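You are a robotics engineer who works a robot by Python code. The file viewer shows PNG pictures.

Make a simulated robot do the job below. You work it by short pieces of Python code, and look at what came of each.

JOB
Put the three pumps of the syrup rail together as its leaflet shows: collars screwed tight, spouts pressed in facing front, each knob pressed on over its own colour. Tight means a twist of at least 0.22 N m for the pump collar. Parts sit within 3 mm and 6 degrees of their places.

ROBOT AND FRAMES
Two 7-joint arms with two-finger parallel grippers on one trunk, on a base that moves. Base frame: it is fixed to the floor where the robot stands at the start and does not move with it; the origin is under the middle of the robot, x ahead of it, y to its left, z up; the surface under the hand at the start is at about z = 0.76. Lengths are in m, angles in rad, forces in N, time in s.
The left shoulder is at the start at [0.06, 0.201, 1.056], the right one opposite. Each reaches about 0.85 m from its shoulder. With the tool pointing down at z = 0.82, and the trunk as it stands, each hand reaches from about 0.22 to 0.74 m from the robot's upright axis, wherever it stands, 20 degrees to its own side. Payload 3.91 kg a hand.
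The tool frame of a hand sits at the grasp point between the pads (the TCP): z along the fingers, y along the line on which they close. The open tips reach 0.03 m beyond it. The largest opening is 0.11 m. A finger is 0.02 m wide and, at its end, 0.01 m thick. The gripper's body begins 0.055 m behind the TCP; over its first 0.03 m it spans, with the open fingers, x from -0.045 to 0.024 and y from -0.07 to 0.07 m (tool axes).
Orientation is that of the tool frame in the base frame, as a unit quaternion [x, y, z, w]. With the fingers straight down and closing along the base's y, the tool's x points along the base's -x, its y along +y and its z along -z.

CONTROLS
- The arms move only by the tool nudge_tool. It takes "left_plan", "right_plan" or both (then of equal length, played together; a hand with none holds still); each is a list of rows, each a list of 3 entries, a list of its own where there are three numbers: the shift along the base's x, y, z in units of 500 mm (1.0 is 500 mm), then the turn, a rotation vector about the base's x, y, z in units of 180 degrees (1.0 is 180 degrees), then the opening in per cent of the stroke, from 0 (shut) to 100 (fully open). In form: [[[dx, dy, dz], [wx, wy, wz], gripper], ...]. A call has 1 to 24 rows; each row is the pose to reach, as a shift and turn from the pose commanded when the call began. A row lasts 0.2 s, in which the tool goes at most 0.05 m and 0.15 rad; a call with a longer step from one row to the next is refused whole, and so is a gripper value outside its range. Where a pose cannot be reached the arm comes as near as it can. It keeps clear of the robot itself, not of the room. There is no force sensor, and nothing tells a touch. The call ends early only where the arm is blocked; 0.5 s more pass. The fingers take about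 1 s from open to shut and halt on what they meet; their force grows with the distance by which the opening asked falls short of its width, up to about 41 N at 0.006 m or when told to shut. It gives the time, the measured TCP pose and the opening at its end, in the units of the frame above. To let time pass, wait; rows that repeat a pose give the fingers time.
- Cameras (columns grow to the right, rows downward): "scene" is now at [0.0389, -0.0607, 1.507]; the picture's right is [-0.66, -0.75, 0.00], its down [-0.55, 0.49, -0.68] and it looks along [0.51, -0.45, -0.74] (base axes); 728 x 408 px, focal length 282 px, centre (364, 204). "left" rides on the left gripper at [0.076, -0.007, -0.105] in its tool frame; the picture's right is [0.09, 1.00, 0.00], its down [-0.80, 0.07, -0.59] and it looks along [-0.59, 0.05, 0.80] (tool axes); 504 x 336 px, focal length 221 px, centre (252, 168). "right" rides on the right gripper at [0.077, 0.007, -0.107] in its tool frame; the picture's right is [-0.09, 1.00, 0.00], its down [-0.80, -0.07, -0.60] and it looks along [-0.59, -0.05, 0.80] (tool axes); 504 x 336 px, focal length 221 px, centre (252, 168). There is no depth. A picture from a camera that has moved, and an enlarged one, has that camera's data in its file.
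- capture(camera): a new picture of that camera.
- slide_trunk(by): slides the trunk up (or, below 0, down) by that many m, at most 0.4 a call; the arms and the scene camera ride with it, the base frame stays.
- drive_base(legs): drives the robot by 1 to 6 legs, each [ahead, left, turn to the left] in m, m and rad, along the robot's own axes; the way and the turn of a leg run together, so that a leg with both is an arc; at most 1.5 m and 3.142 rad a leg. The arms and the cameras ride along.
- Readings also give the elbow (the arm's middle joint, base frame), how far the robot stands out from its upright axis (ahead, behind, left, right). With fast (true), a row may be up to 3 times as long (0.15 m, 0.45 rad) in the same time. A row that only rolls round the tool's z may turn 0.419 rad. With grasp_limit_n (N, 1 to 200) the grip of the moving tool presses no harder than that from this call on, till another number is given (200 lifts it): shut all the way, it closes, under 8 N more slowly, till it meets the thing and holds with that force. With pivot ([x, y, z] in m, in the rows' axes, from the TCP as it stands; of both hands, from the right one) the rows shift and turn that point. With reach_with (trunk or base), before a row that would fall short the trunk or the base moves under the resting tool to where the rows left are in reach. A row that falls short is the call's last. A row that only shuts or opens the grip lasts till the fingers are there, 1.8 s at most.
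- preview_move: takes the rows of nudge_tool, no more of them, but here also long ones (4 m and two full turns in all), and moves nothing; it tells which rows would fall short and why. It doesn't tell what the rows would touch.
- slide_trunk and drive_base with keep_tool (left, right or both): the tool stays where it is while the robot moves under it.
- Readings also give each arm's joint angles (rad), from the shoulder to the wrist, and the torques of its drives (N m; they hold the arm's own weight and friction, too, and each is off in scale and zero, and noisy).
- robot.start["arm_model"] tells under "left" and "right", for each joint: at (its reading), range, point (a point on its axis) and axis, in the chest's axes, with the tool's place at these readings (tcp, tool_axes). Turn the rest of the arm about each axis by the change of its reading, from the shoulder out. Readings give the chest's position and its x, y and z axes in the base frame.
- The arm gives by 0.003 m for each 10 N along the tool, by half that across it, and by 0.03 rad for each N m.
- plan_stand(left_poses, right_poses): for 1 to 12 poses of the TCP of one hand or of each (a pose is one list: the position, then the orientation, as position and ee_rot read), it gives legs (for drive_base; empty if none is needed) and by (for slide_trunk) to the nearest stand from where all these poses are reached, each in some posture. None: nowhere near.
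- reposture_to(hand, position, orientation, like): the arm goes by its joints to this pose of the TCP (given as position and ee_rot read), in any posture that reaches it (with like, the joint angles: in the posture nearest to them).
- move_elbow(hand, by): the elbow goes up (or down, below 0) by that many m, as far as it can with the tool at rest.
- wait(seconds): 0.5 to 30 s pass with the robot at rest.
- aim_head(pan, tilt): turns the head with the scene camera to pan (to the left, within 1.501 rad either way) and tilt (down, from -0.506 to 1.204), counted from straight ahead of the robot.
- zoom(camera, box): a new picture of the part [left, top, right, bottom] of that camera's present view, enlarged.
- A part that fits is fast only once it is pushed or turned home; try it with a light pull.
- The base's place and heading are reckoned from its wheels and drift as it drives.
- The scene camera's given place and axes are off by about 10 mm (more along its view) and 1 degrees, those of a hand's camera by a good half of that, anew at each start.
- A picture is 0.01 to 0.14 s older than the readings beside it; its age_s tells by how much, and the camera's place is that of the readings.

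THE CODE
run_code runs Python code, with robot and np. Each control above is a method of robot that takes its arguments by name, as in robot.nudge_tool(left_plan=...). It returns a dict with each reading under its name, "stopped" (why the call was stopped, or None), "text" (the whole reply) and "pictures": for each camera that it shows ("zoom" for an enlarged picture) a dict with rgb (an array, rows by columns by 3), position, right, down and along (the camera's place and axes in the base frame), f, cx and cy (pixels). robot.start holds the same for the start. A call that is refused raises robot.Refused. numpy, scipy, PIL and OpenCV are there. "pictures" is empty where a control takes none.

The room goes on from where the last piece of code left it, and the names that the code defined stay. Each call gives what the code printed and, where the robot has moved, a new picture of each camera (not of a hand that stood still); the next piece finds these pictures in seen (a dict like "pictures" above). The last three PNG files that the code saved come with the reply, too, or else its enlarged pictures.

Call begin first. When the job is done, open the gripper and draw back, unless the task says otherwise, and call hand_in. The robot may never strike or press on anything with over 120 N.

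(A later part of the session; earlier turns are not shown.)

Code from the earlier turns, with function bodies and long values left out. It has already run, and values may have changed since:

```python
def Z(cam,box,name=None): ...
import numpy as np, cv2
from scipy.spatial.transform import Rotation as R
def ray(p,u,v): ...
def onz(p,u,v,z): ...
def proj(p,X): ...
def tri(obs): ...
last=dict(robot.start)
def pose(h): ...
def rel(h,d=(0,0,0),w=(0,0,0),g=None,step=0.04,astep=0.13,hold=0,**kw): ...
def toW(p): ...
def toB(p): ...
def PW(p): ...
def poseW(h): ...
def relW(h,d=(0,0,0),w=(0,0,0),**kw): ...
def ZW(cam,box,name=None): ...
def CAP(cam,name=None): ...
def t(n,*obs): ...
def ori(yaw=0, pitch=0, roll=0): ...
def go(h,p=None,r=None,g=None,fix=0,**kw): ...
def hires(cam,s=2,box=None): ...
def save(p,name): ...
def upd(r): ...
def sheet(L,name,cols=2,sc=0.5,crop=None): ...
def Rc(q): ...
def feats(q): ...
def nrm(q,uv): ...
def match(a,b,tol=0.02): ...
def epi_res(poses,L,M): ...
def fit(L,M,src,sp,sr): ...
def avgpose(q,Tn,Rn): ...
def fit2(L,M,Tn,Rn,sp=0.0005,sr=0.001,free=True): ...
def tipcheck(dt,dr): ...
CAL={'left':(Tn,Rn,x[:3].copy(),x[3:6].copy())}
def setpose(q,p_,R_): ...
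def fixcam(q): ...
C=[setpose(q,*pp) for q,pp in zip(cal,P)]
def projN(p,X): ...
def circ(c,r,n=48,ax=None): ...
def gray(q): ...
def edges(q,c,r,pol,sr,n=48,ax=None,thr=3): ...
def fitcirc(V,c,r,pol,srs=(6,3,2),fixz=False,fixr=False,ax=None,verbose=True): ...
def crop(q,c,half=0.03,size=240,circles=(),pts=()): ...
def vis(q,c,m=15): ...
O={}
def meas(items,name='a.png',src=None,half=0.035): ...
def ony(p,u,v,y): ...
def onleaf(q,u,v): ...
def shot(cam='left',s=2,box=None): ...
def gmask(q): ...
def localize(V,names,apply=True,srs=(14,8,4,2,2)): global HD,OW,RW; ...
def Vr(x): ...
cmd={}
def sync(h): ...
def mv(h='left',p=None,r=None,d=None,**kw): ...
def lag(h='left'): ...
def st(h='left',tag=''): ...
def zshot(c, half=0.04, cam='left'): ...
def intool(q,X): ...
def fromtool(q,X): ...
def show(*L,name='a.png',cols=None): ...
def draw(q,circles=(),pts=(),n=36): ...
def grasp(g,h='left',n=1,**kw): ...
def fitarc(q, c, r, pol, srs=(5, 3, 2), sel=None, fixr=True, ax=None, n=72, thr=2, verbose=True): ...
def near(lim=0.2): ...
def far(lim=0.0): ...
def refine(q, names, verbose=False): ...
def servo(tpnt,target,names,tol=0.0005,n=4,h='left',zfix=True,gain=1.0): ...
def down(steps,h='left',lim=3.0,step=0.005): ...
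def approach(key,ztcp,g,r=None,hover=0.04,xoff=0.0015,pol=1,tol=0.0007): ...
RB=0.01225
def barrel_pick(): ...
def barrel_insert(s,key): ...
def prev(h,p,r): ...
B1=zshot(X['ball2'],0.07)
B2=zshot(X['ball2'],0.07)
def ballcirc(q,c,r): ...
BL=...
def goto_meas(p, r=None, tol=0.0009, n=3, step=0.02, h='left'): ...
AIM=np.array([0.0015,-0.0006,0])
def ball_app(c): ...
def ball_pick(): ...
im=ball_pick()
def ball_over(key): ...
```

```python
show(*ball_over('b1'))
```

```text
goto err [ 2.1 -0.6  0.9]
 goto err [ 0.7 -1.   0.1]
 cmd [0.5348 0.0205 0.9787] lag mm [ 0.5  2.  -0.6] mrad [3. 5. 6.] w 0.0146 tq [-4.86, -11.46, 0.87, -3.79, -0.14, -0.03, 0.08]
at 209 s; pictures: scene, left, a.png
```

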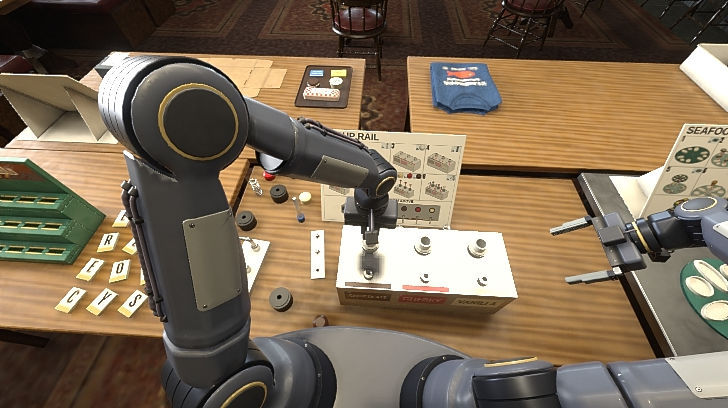

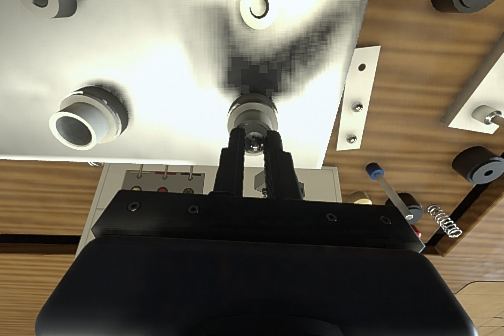

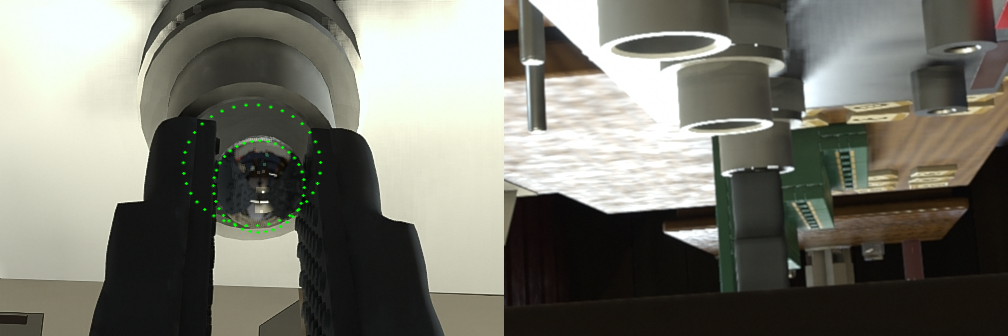

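```python
def ball_drop(key):
    grasp(19); upd(robot.wait(seconds=1.0)); z=zshot(O[key][0],0.03); print(last['left_grip_width'])
    mv('left',d=[0,0,0.05]); return z
mv('left',d=[0,-0.0007,0],hold=1)
z1=ball_drop('b1')
def peek(key,zc=1.10):
    # camera on the barrel's axis, looking down the bore
    c=O[key][0]; r=ori(0,-12); Tc=CAL['left'][0]+CAL['left'][1].apply(CAL['left'][2])
    p=np.array([c[0],c[1],zc])-r.apply(Tc)
    mv('left',p+[0,0,0.0],r,hold=1)
    z=zshot([c[0],c[1],0.83],0.02); return z
z2=peek('b1',1.14)
mv('left',[0.56,0.19,1.03],ori(-40))
ball_app(BL[1]); show(z1,z2,name='b.png')
```

```text
0.0204
 goto err [-0.3  0.7  1.1]
 goto err [-0.3 -0.1  0. ]
 cmd [0.5604 0.1813 0.7991] lag mm [ 0.5  1.5 -0.9] mrad [-3. -1.  5.] w 0.0324 tq [-5.75, -13.86, 0.74, -1.02, -0.14, -0.07, 0.06]
at 221 s; pictures: scene, left, a.png, b.png
```

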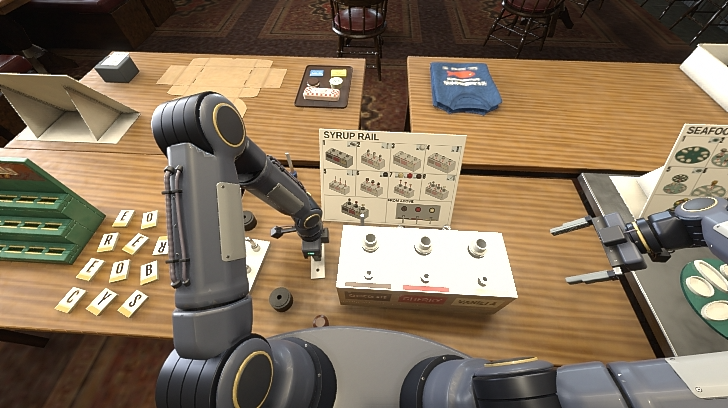

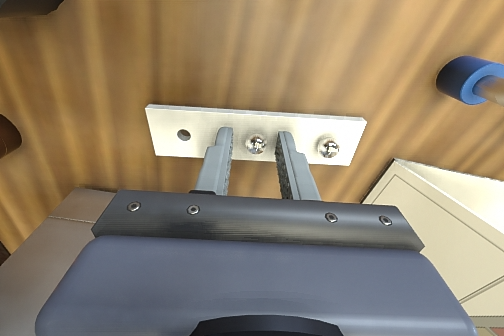

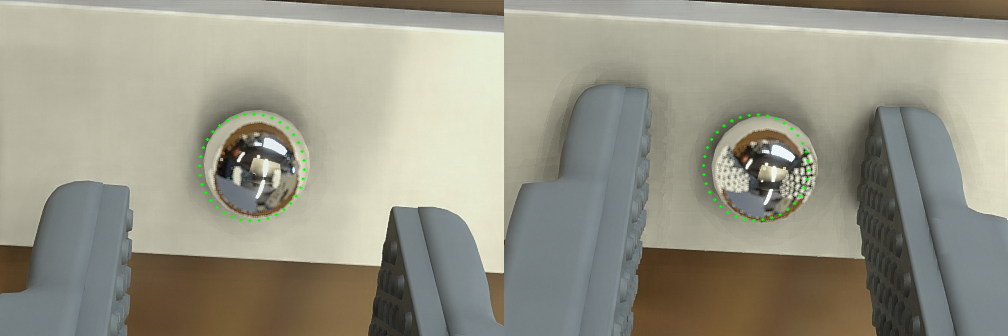

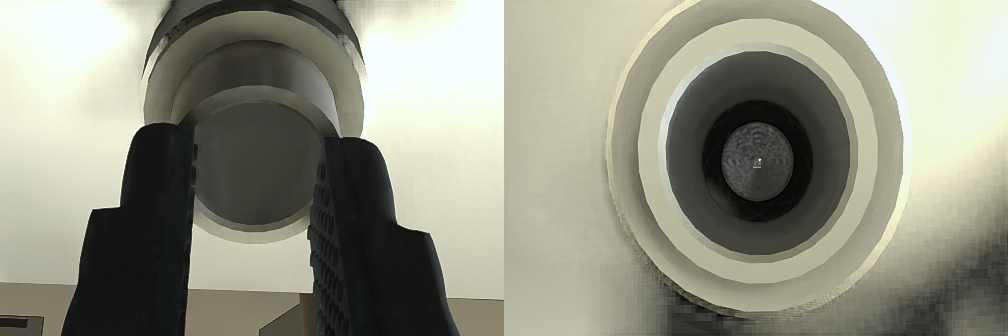

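```python
mv('left',d=[0.0007,0.0002,0],hold=1)
im=ball_pick()
assert 0.012<last['left_grip_width']<0.017
show(im,*ball_over('b2'))
```

```text
cmd [0.5611 0.1815 0.7991] lag mm [0.9 1.3 0.3] mrad [ 5. -3.  7.] w 0.0145 tq [-5.58, -14.2, 0.97, -0.99, -0.12, -0.02, 0.02]
 goto err [ 0.  -0.8 -0.5]
 goto err [ 1.3 -0.1 -0.4]
 cmd [ 0.5394 -0.1165  0.9786] lag mm [0.4 2.  0.5] mrad [3. 3. 6.] w 0.0145 tq [-4.44, -14.57, 1.36, -4.6, -0.09, 0.03, 0.01]
at 234 s; pictures: scene, left, a.png
```

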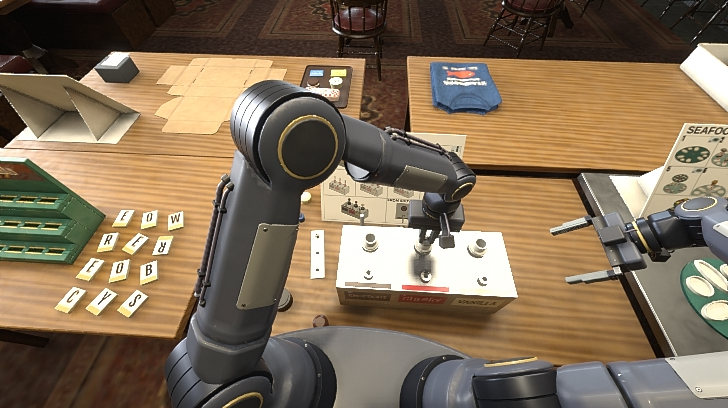

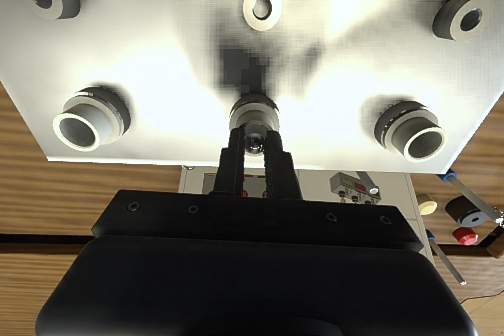

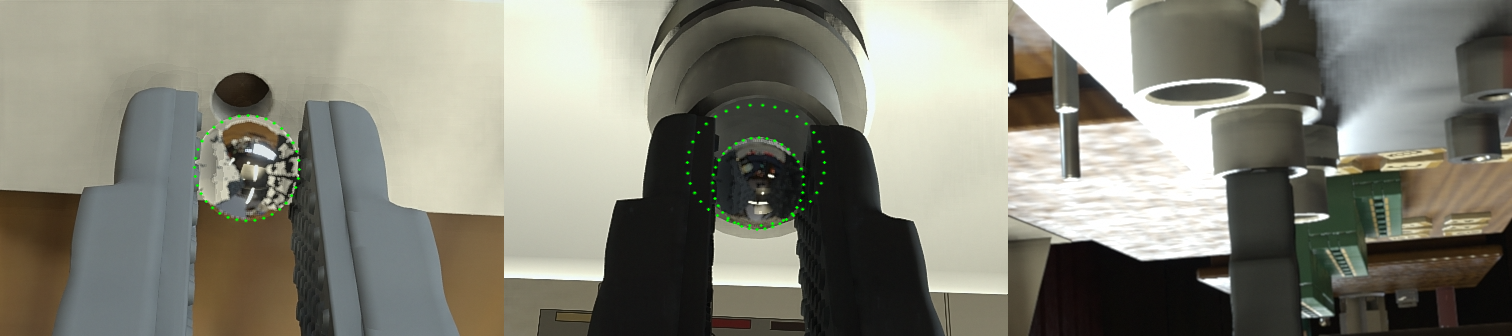

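```python
z1=ball_drop('b2'); z2=peek('b2',1.14)
mv('left',[0.59,0.19,1.03],ori(-40))
ball_app(BL[2]+[0.0006,0.0002,0]); show(z1,z2,name='b.png')
```

```text
0.0202
 goto err [ 0.   0.8 -0.1]
 goto err [0.6 0.9 0. ]
 cmd [0.6146 0.1927 0.7975] lag mm [-0.1  0.8  1.1] mrad [-1. -2.  7.] w 0.0335 tq [-6.25, -15.68, 1.56, -1.37, -0.18, -0.08, 0.09]
at 247 s; pictures: scene, left, a.png, b.png
```

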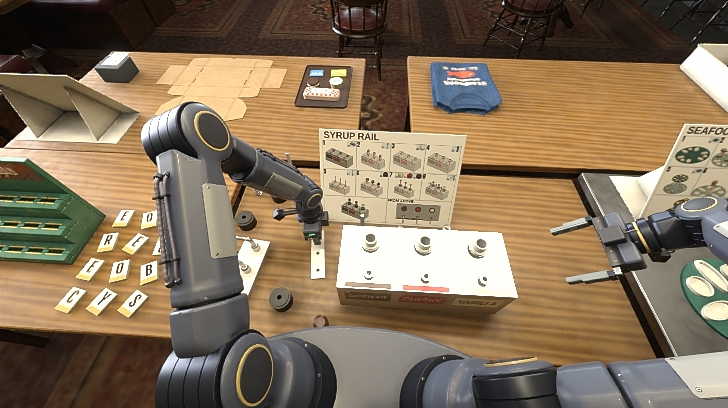

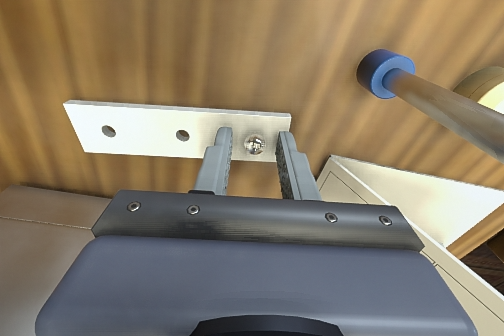

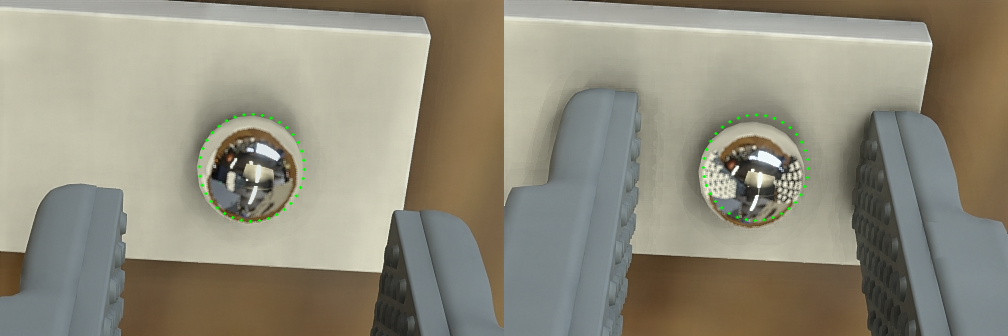

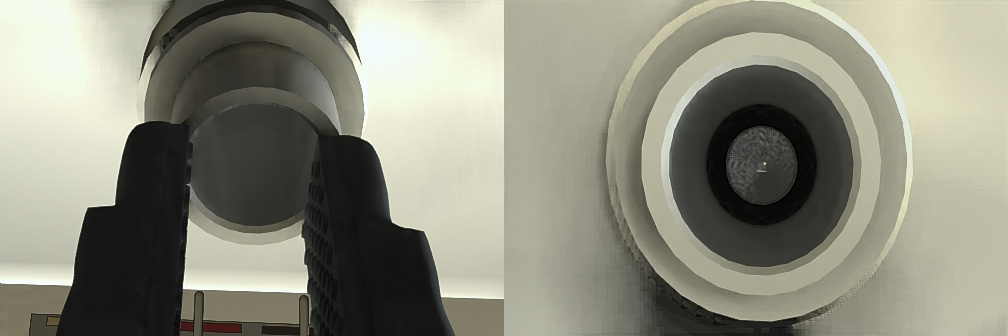

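```python
im=ball_pick()
assert 0.012<last['left_grip_width']<0.017
show(im,*ball_over('b3'))
```

```text
cmd [0.6146 0.1927 0.7975] lag mm [0.4 2.1 1.6] mrad [-2. -4.  7.] w 0.0144 tq [-5.98, -15.57, 1.83, -1.56, -0.1, -0.04, 0.03]
 goto err [ 0.2 -0.7  0.9]
 goto err [-0.6  0.1 -0.2]
 cmd [ 0.5458 -0.2518  0.9783] lag mm [0.5 3.5 0.4] mrad [-2.  1.  1.] w 0.0144 tq [-4.89, -19.09, 1.21, -4.93, -0.09, -0.1, 0.06]
at 260 s; pictures: scene, left, a.png
```

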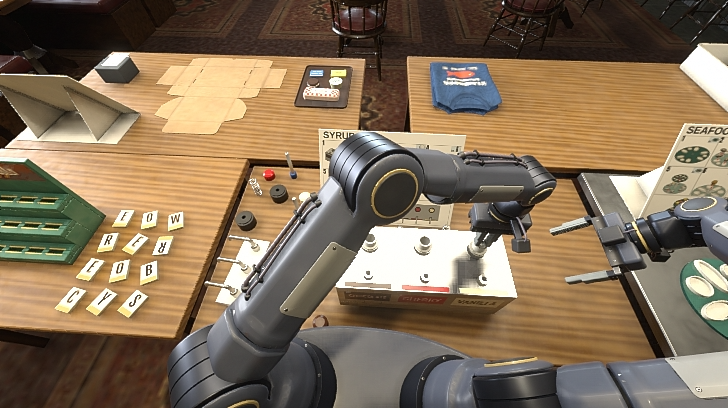

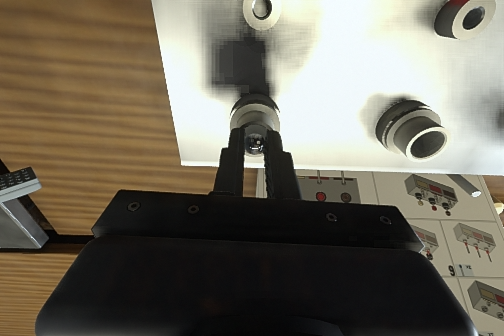

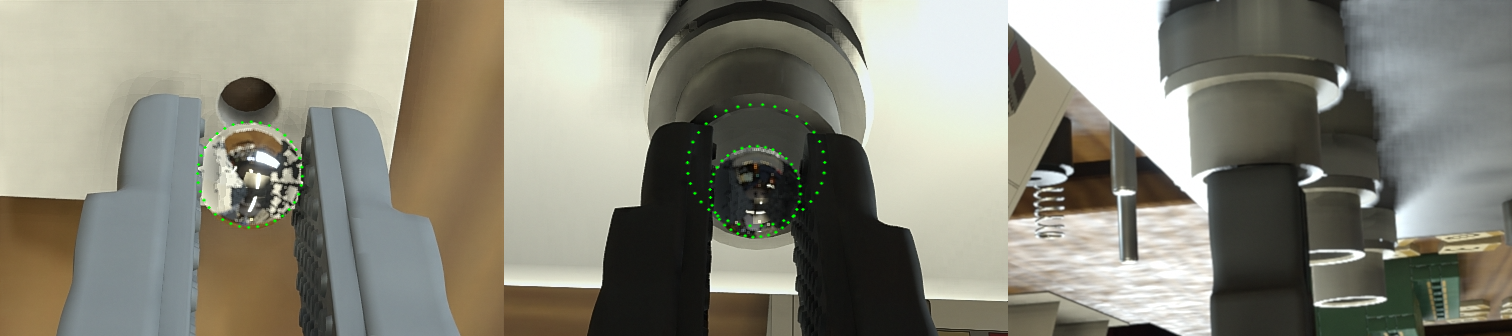

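```python
z1=ball_drop('b3'); z2=peek('b3',1.14)
SP={1:[],2:[]}
c1=np.array([0.633,-0.053,0.83]);c2=np.array([0.652,-0.196,0.83])
for p_,r_ in (([0.70,-0.19,1.03],ori(0,0)),([0.655,-0.11,1.0],ori(-60,0)),([0.68,-0.05,1.01],ori(0,0)),([0.64,-0.12,1.0],ori(70,0))):
    mv('left',[p_[0],p_[1],1.04],r_); mv('left',p_,r_,hold=1)
    SP[1].append(zshot(c1-[0,0,.02],0.04)); SP[2].append(zshot(c2-[0,0,.02],0.04))
show(z1,z2,name='b.png'); sheet([draw(q,pts=[c1]) for q in SP[1]]+[draw(q,pts=[c2]) for q in SP[2]],'a.png',4,0.8)
```

```text
0.0204
at 276 s; pictures: scene, left, b.png, a.png
```

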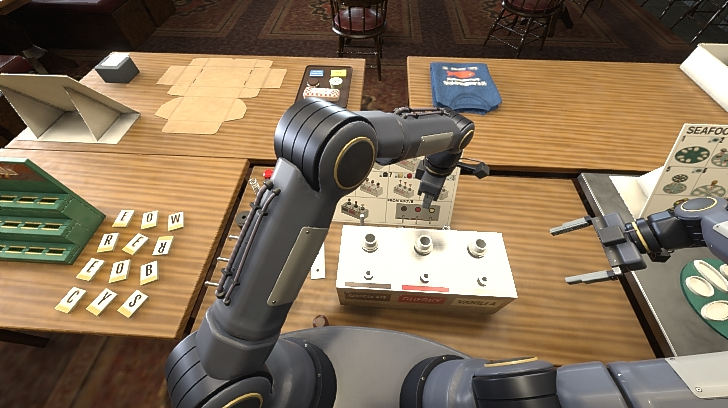

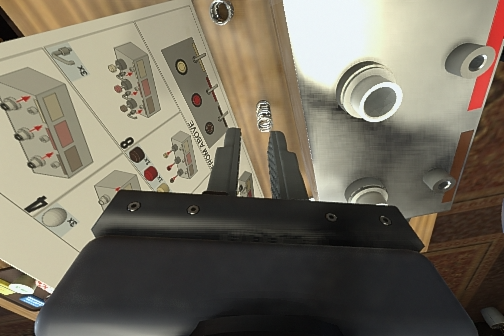

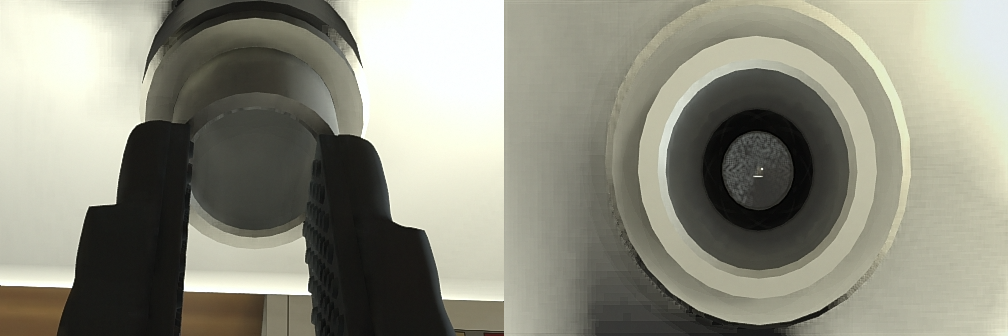

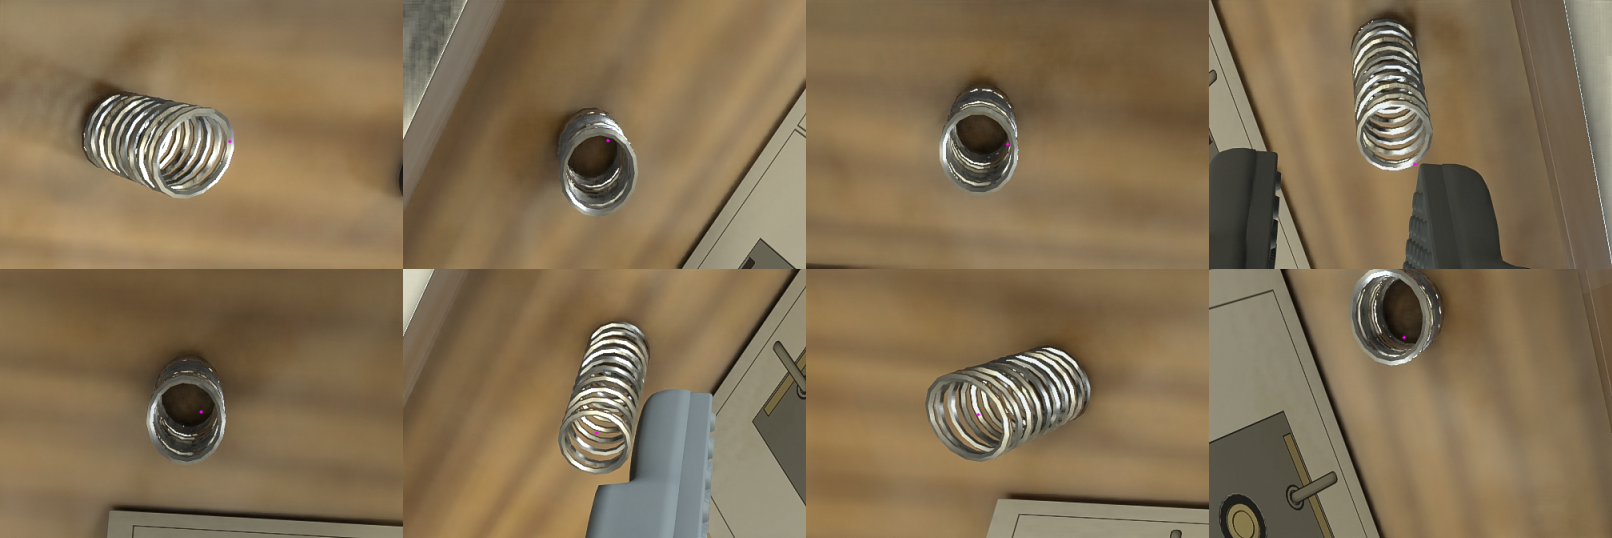

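```python
def px(i,u,v): return ((u-403.2*i)/.8,v/.8)
a=tri([(SP[1][i],*px(i,*p)) for i,p in enumerate([(195,153),(599,170),(979,149),(1394,133)])]);print(a)
b=tri([(SP[2][i],*px(i,p[0],p[1]-269)) for i,p in enumerate([(186,419),(595,440),(969,417),(1390,316)])]);print(b)
for k,V,c in (('sp1',SP[1],a[0]),('sp2',SP[2],b[0])):
    O[k]=fitcirc(V,c,0.010,-1,(4,3,2))
sheet([draw(q,[O['sp1'],(np.r_[O['sp1'][0][:2],.76],O['sp1'][1])]) for q in SP[1]]+[draw(q,[O['sp2'],(np.r_[O['sp2'][0][:2],.76],O['sp2'][1])]) for q in SP[2]],'a.png',4,0.8)
mv('left',d=[0,0,0.04]); mv('left',[0.64,-0.10,1.05],ori(0))
z=ZW('scene',[390,150,500,240]); save(z,'b.png')
```

```text
(array([ 0.6364, -0.0608,  0.8244]), [1.4, 0.6, 0.9, 1.3])
(array([ 0.6542, -0.201 ,  0.8253]), [0.9, 0.7, 0.5, 0.9])
c [ 0.6363 -0.06    0.821 ] d 20.2 mm med 0.45 n [24, 23, 18, 29]
c [ 0.654  -0.2005  0.8245] d 19.9 mm med 0.57 n [31, 20, 26, 26]
at 279 s; pictures: scene, left, a.png, b.png
```

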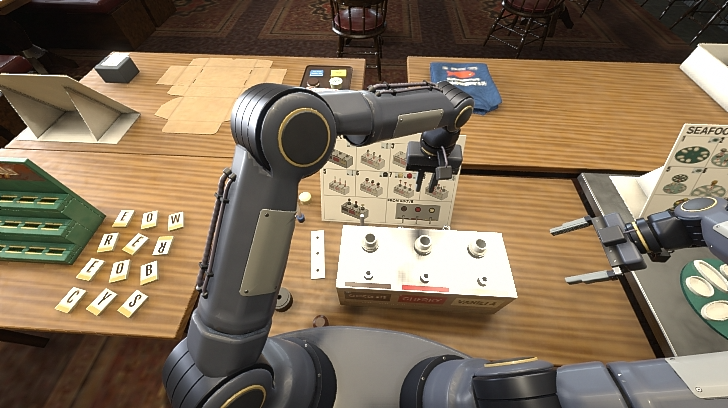

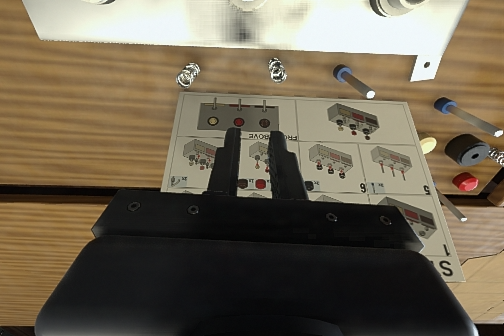

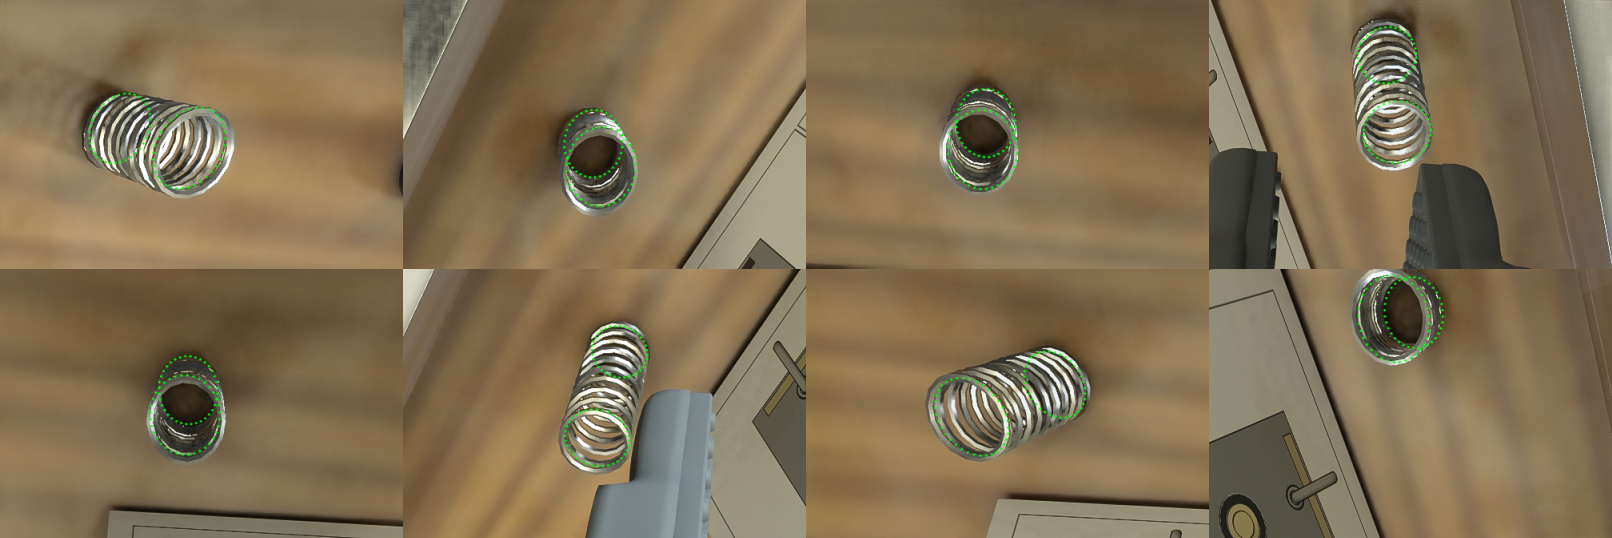

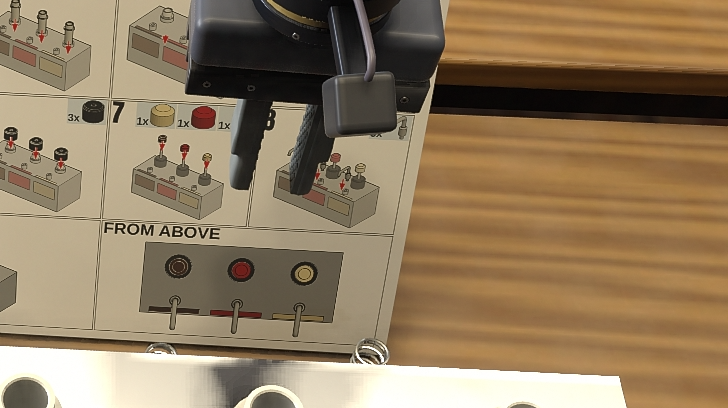

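```python
RS=ori(-4,-8)
def spring_aim(c,r,depth=0.018):
    # pad centre line passes the spring's axis half way down the gripped length
    mid=np.array([c[0],c[1],0.825-depth/2]); return mid-r.apply([0.0015,-0.0006,0.03-depth/2])
p1_=spring_aim(O['sp1'][0],RS); p2_=spring_aim(O['sp2'][0],ori(6,-8)); print(p1_,p2_)
prev('left',p1_,RS); prev('left',p2_,ori(6,-8))
mv('left',[p1_[0],p1_[1],1.0],RS,g=36)
goto_meas(p1_+[0,0,0.05]); st()
c=np.r_[O['sp1'][0][:2],0.825]
a=zshot(c,0.035); zr=zshot([0.58,-0.08,0.95],0.09,'right')
show(draw(a,[(c,.0102)]),zr); save(ZW('scene',[350,160,470,270]),'b.png')
```

```text
[ 0.6408 -0.0597  0.8366] [ 0.6583 -0.1995  0.8366]
[ 0.6408 -0.0597  0.8366] every row is in reach
[ 0.6583 -0.1995  0.8366] every row is in reach
 goto err [-0.2 -0.1  0.3]
 cmd [ 0.6399 -0.0617  0.8862] lag mm [1.1 1.8 1.1] mrad [ 5. -4.  4.] w 0.0395 tq [-6.57, -18.51, 1.74, -3.62, 0.01, 0.06, 0.07]
at 282 s; pictures: scene, left, a.png, b.png
```

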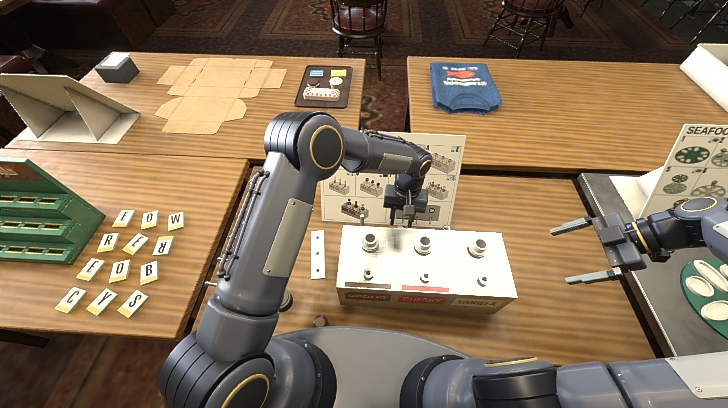

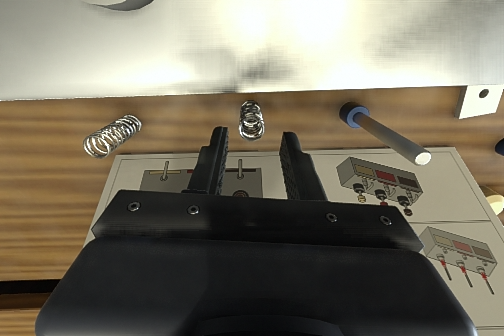

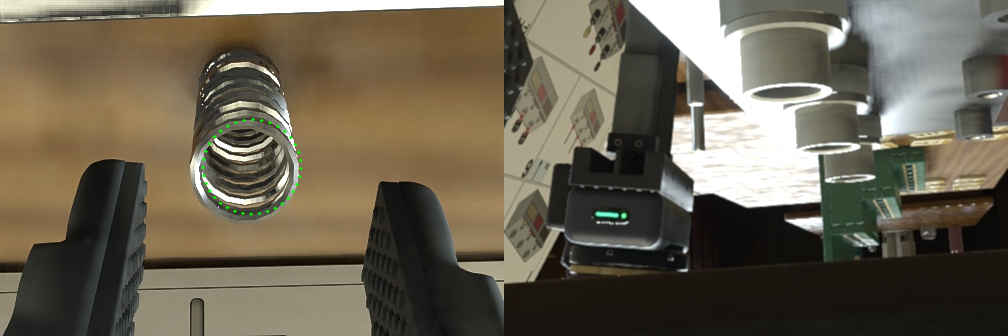

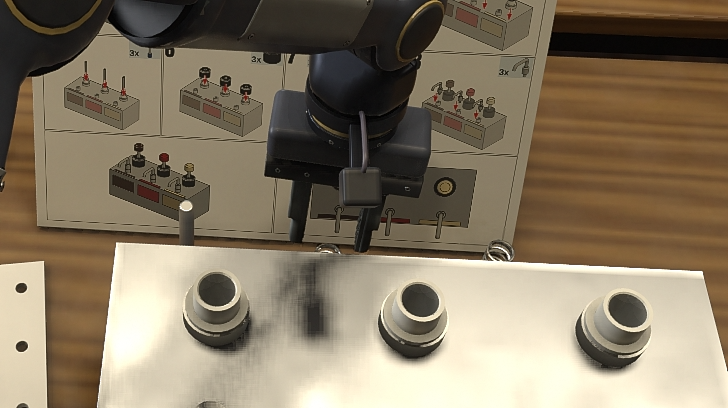

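```python
c=onz(a,245,168,0.825); print(c); O['sp1']=(c,.0109)
p1_=spring_aim(c,RS)
goto_meas(p1_+[0,0,0.02],step=0.01); goto_meas(p1_,step=0.008); st()
a=zshot(c-[0,0,.015],0.035); zr=zshot([0.58,-0.08,0.93],0.09,'right')
show(draw(a,[(c,.0109),(c-[0,0,.065],.0109)]),zr); save(ZW('scene',[350,160,470,270]),'b.png')
```

```text
[ 0.6363 -0.0615  0.825 ]
 goto err [ 1.   0.5 -0.8]
 goto err [ 0.5  0.8 -0.2]
 cmd [ 0.6405 -0.0637  0.8362] lag mm [0.3 2.  0.1] mrad [ 5. -2.  6.] w 0.0395 tq [-6.73, -18.21, 1.81, -3.74, 0.04, 0.2, 0.06]
at 286 s; pictures: scene, left, a.png, b.png
```

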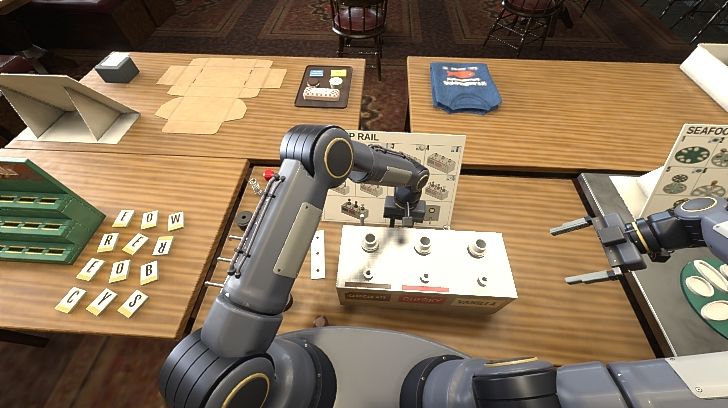

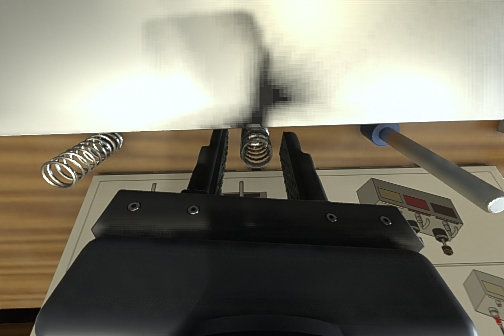

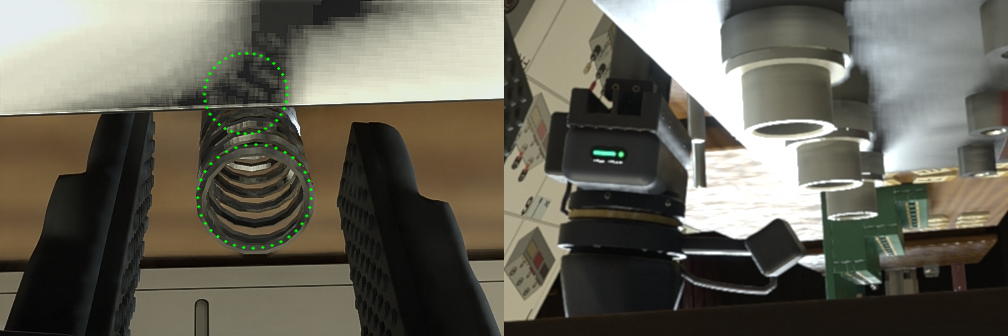

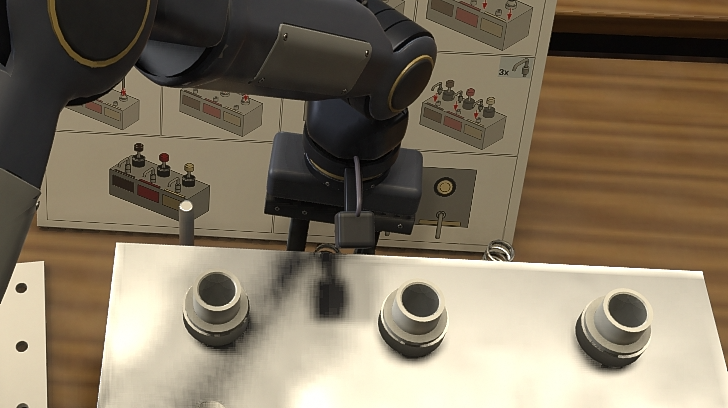

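```python
c=onz(a,255,198,0.825); e=intool(a,c); print(e)
mv('left',d=RS.apply([0,e[1]+0.0006,0]),hold=1)
grasp(24); grasp(0,grasp_limit_n=6); st()
b=zshot(c-[0,0,.015],0.035)
grasp(0,grasp_limit_n=12); st()
mv('left',d=[0,0,0.02],step=0.008); mv('left',d=[0,0,0.17],step=0.03,hold=1); st()
ts=intool(a,c); ts[1]=-0.0006; axs=a['tr'].inv().apply([0,0,-1])
p,r=poseW('left'); z=zshot(p+r.apply(ts+axs*0.025),0.04)
zr=zshot(p+r.apply(ts+axs*0.03),0.05,'right')
def sprdraw(q,zq): return draw(q,[(fromtool(zq,ts),.0109),(fromtool(zq,ts+axs*.065),.0109)])
show(b,sprdraw(z,z),sprdraw(zr,z))
```

```text
[0.0024 0.0002 0.0122]
 cmd [ 0.6406 -0.0629  0.8362] lag mm [-1.1  2.2  1. ] mrad [1. 4. 4.] w 0.0223 tq [-6.83, -19.12, 1.55, -3.25, -0.03, 0.07, 0.07]
 cmd [ 0.6406 -0.0629  0.8362] lag mm [-0.7  2.6 -1.1] mrad [ 5. -4.  2.] w 0.0222 tq [-6.23, -18.48, 1.76, -3.8, -0.02, 0.2, 0.01]
 cmd [ 0.6406 -0.0629  1.0262] lag mm [-1.   2.6  3.6] mrad [ 5. -4.  2.] w 0.0222 tq [-6.25, -17.48, 1.73, -4.57, 0.0, 0.03, 0.09]
at 293 s; pictures: scene, left, a.png
```

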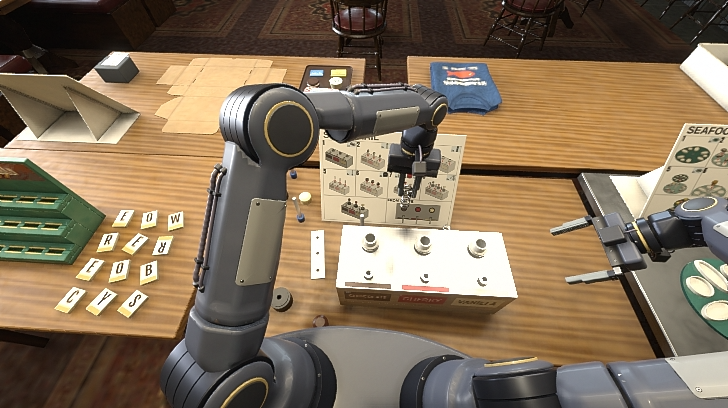

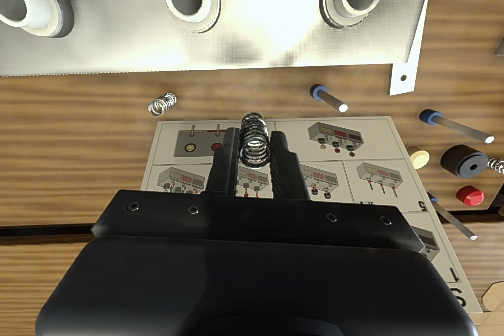

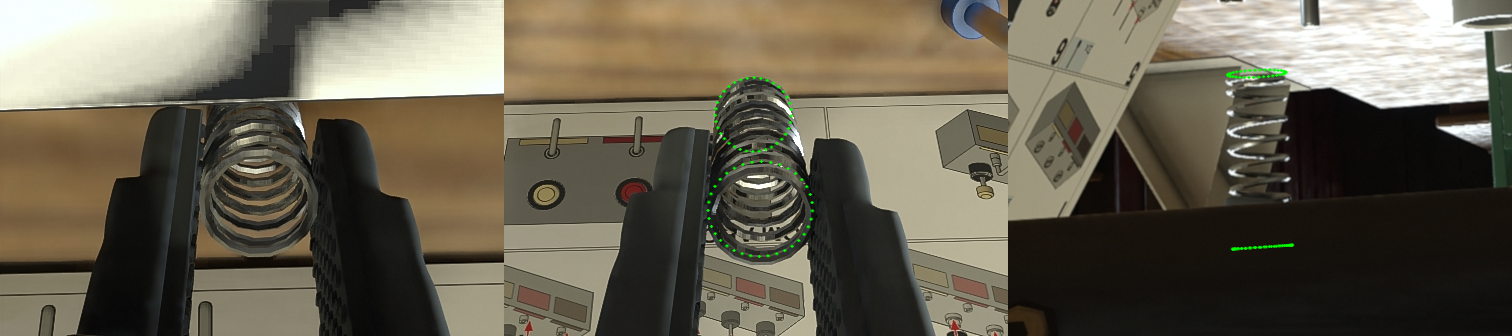

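```python
bs=ts+axs*.065
V=[]
for p_ in ([0.57,-0.05,1.06],[0.53,-0.18,1.08],[0.56,0.09,1.06]):
    mv('left',p_,hold=1); V.append(refine(shot(),['t1','t2','t3','b1','b2','b3'],True))
for k in ('b1','b2','b3'):
    O[k]=fitcirc([q for q in V if vis(q,O[k][0])],O[k][0],RB,1,(3,2))
sheet([crop(q,O[k][0],0.025,200,[O[k]]) for q in V for k in ('b1','b2','b3') if vis(q,O[k][0])],'b.png',8,1)
```

```text
refine ['b1', 'b2', 'b3'] [ 0.6 -0.9  0.1 -1.  -0.6  0.2]
  refine ['t1', 't2', 't3', 'b1', 'b2', 'b3'] [ 0.   0.   0.2  0.2 -0.2 -0.8]
  refine ['b1', 'b2'] [ 0.1 -0.1  0.8 -0.9 -0.2 -0.3]
c [0.5331 0.0209 0.9454] d 24.8 mm med 0.23 n [47, 48, 47]
c [ 0.5386 -0.1136  0.9462] d 24.7 mm med 0.26 n [46, 43, 48]
c [ 0.5444 -0.2485  0.9462] d 24.6 mm med 0.06 n [48, 44]
at 297 s; pictures: scene, left, b.png
```

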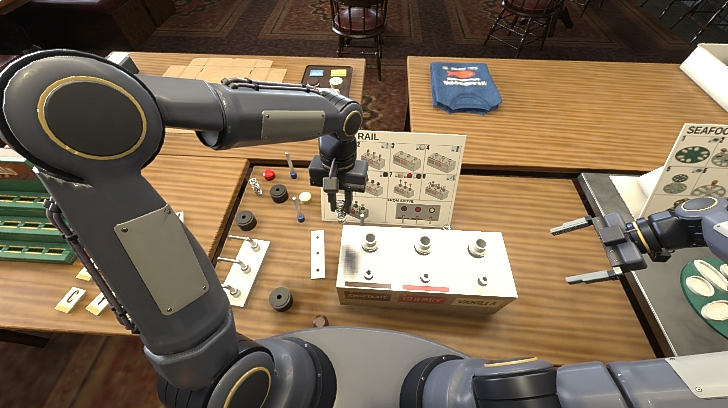

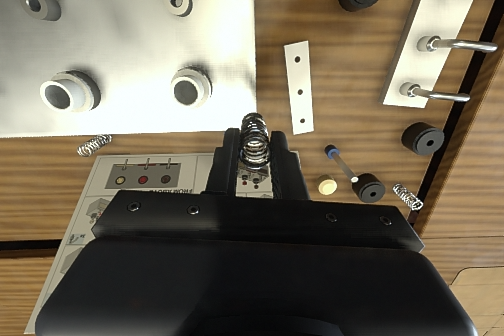

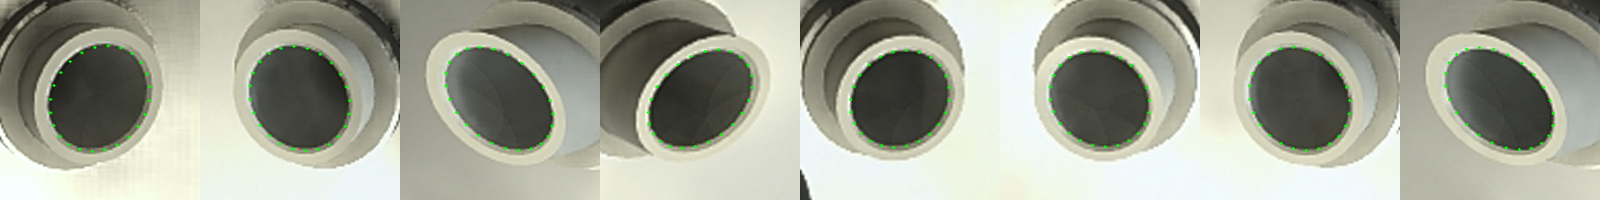

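```python
LM=['t1','t2','t3','b1','b2','b3']
def over(key,pt,h0=0.012,h1=0.004):
    c=O[key][0]; r=cmd['left'][1]; l=lag()[0]/1000
    p=c-r.apply(pt)-l
    mv('left',[p[0],p[1],max(cmd['left'][0][2],p[2]+h0)]); mv('left',p+[0,0,h0],step=0.02,hold=1)
    q,e=servo(pt,c+[0,0,h1],[k for k in LM if k!=key],gain=0.85,n=5,tol=0.0006); st()
    z=zshot(c+[0,0,.005],0.03); zr=zshot(c+[0,0,.005],0.035,'right')
    return z,zr
z,zr=over('b1',bs); show(draw(z,[O['b1'],(fromtool(z,bs),.011)]),z,zr)
```

```text
refine ['t1', 't2', 'b2'] [ 0.6 -0.2 -0.2 -0.1 -0.6  0.1]
 servo err mm [-2.1  0.8 -7.5] tilt mrad [4. 1. 4.]
  refine ['t1', 't2', 'b2'] [-0.2 -0.1  0.1 -0.2  0.1 -0. ]
 servo err mm [-0.1 -0.2  0.1] tilt mrad [4. 1. 3.]
 cmd [0.5375 0.0196 1.027 ] lag mm [ 0.3  2.5 -0.8] mrad [4. 2. 4.] w 0.0222 tq [-4.48, -11.6, 1.61, -4.01, -0.02, 0.06, 0.01]
at 300 s; pictures: scene, left, a.png
```

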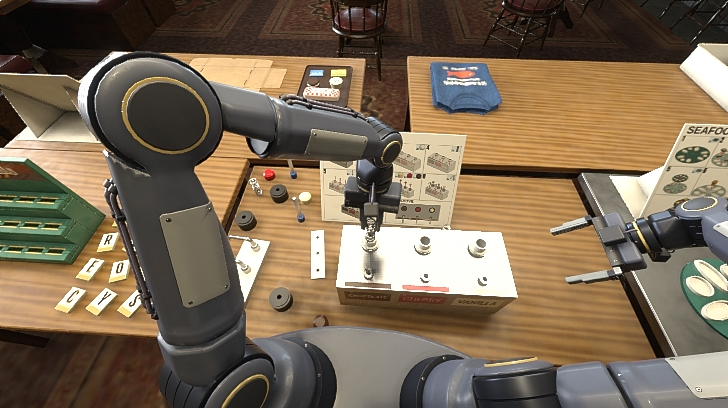

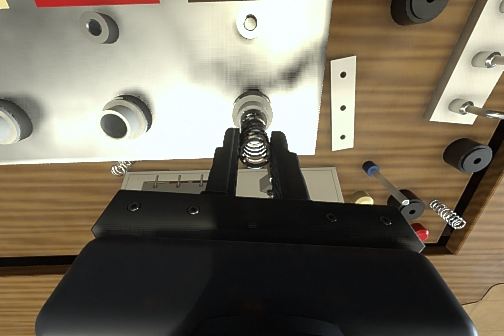

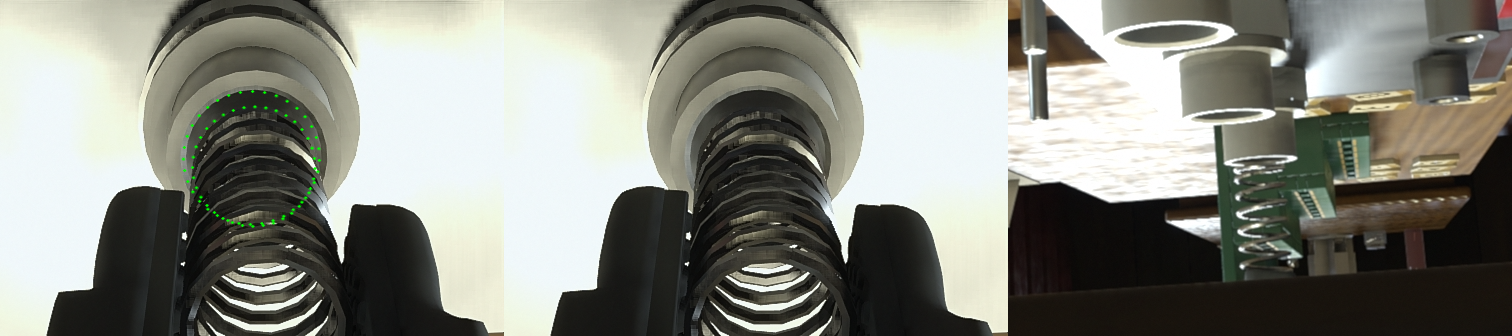

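```python
ok=down([0.008,0.012,0.025],lim=3)
c=O['b1'][0]; z=zshot(c+[0,0,.005],0.03); zr=zshot(c+[0,0,.005],0.035,'right'); show(draw(z,[(fromtool(z,ts),.011)]),zr)
```

```text
cmd [0.5375 0.0196 1.019 ] lag mm [ 1.5  2.2 -0.5] mrad [4. 2. 2.] w 0.0222 tq [-4.57, -12.82, 1.47, -4.09, -0.1, -0.03, 0.08]
 cmd [0.5375 0.0196 1.007 ] lag mm [ 1.   1.5 -0.8] mrad [1. 3. 2.] w 0.0222 tq [-5.19, -13.1, 1.51, -3.94, -0.18, -0.07, 0.08]
 cmd [0.5375 0.0196 0.982 ] lag mm [-1.3  3.1 -0.3] mrad [4. 2. 4.] w 0.0222 tq [-4.83, -12.66, 1.52, -3.48, -0.06, 0.05, 0.07]
at 303 s; pictures: scene, left, a.png
```

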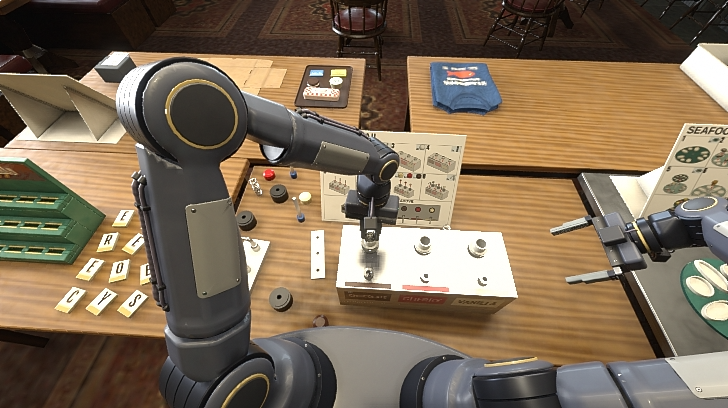

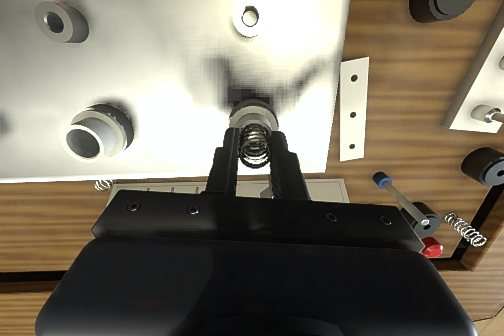

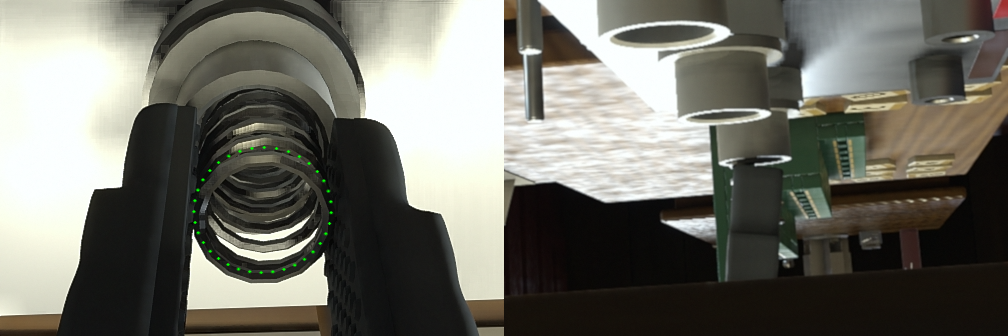

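```python
def spring_drop(key):
    grasp(28); upd(robot.wait(seconds=1.0)); z=zshot(O[key][0],0.03); mv('left',d=[0,0,0.05]); z2=peek(key,1.14); show(z,z2,name='b.png')
spring_drop('b1')
RS2=ori(0,-8); c=np.r_[O['sp2'][0][:2],0.825]+[0,-0.001,0]
p2_=spring_aim(c,RS2)
mv('left',[p2_[0],p2_[1],1.02],RS2,g=36)
goto_meas(p2_+[0,0,0.05]); st()
a=zshot(c,0.035); show(draw(a,[(c,.0111)]),a)
```

```text
goto err [ 0.9 -0.4  0.1]
 cmd [ 0.6588 -0.2036  0.8872] lag mm [-1.5  3.4 -0.6] mrad [ 6. -3.  4.] w 0.0403 tq [-6.33, -21.25, 0.8, -5.21, 0.03, 0.19, 0.01]
at 311 s; pictures: scene, left, b.png, a.png
```

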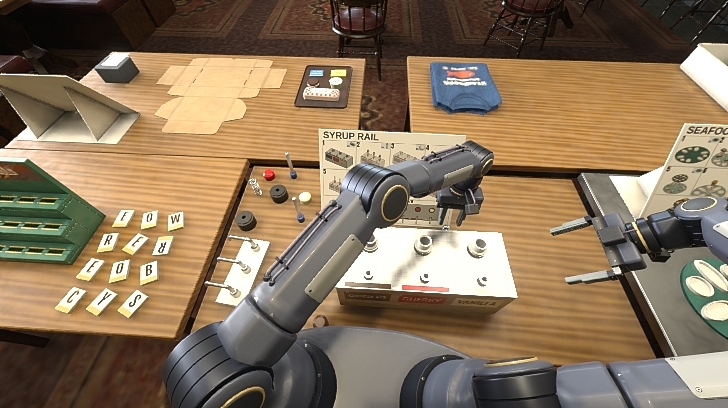

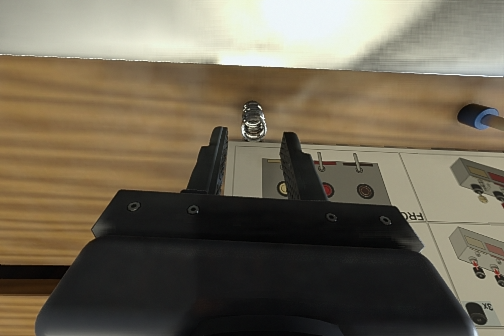

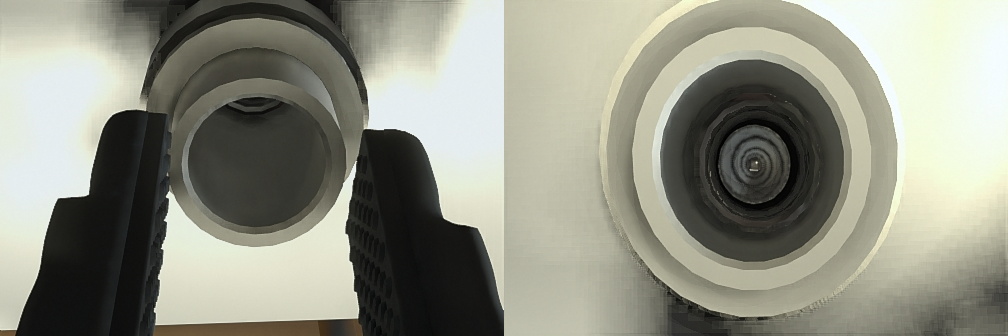

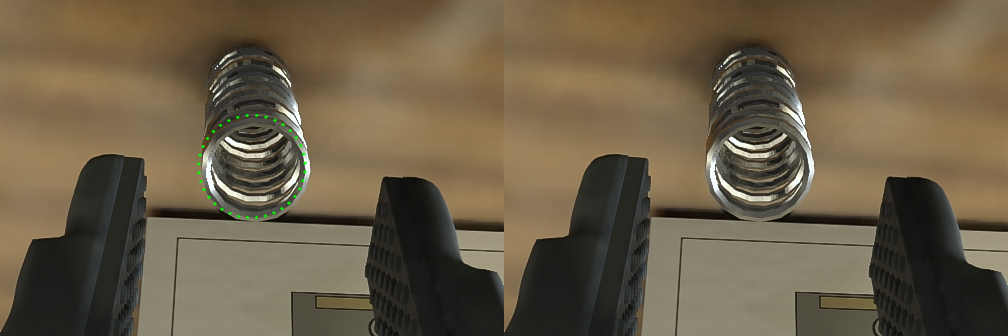

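```python
c=onz(a,256,167,0.825); print(c)
p2_=spring_aim(c,RS2)
goto_meas(p2_+[0,0,0.02],step=0.01); goto_meas(p2_,step=0.008); st()
a=zshot(c-[0,0,.015],0.035); zr=zshot([0.60,-0.2,0.93],0.09,'right')
cc=fitcirc([a],c,.0112,0,(5,3),fixz=True,fixr=True); print(intool(a,cc[0]))
show(draw(a,[cc]),a,zr)
```

```text
[ 0.6537 -0.2007  0.825 ]
 goto err [-0.7 -0.1 -0.7]
 goto err [-2.1 -0.6 -0.6]
 cmd [ 0.6567 -0.203   0.8356] lag mm [1.4 4.6 0.3] mrad [ 6. -3.  4.] w 0.0403 tq [-6.17, -21.47, 0.53, -4.86, 0.0, 0.13, 0.06]
c [ 0.6537 -0.2006  0.825 ] d 22.4 mm med 0.73 n [33]
[ 0.0035 -0.0018  0.0118]
at 315 s; pictures: scene, left, a.png
```

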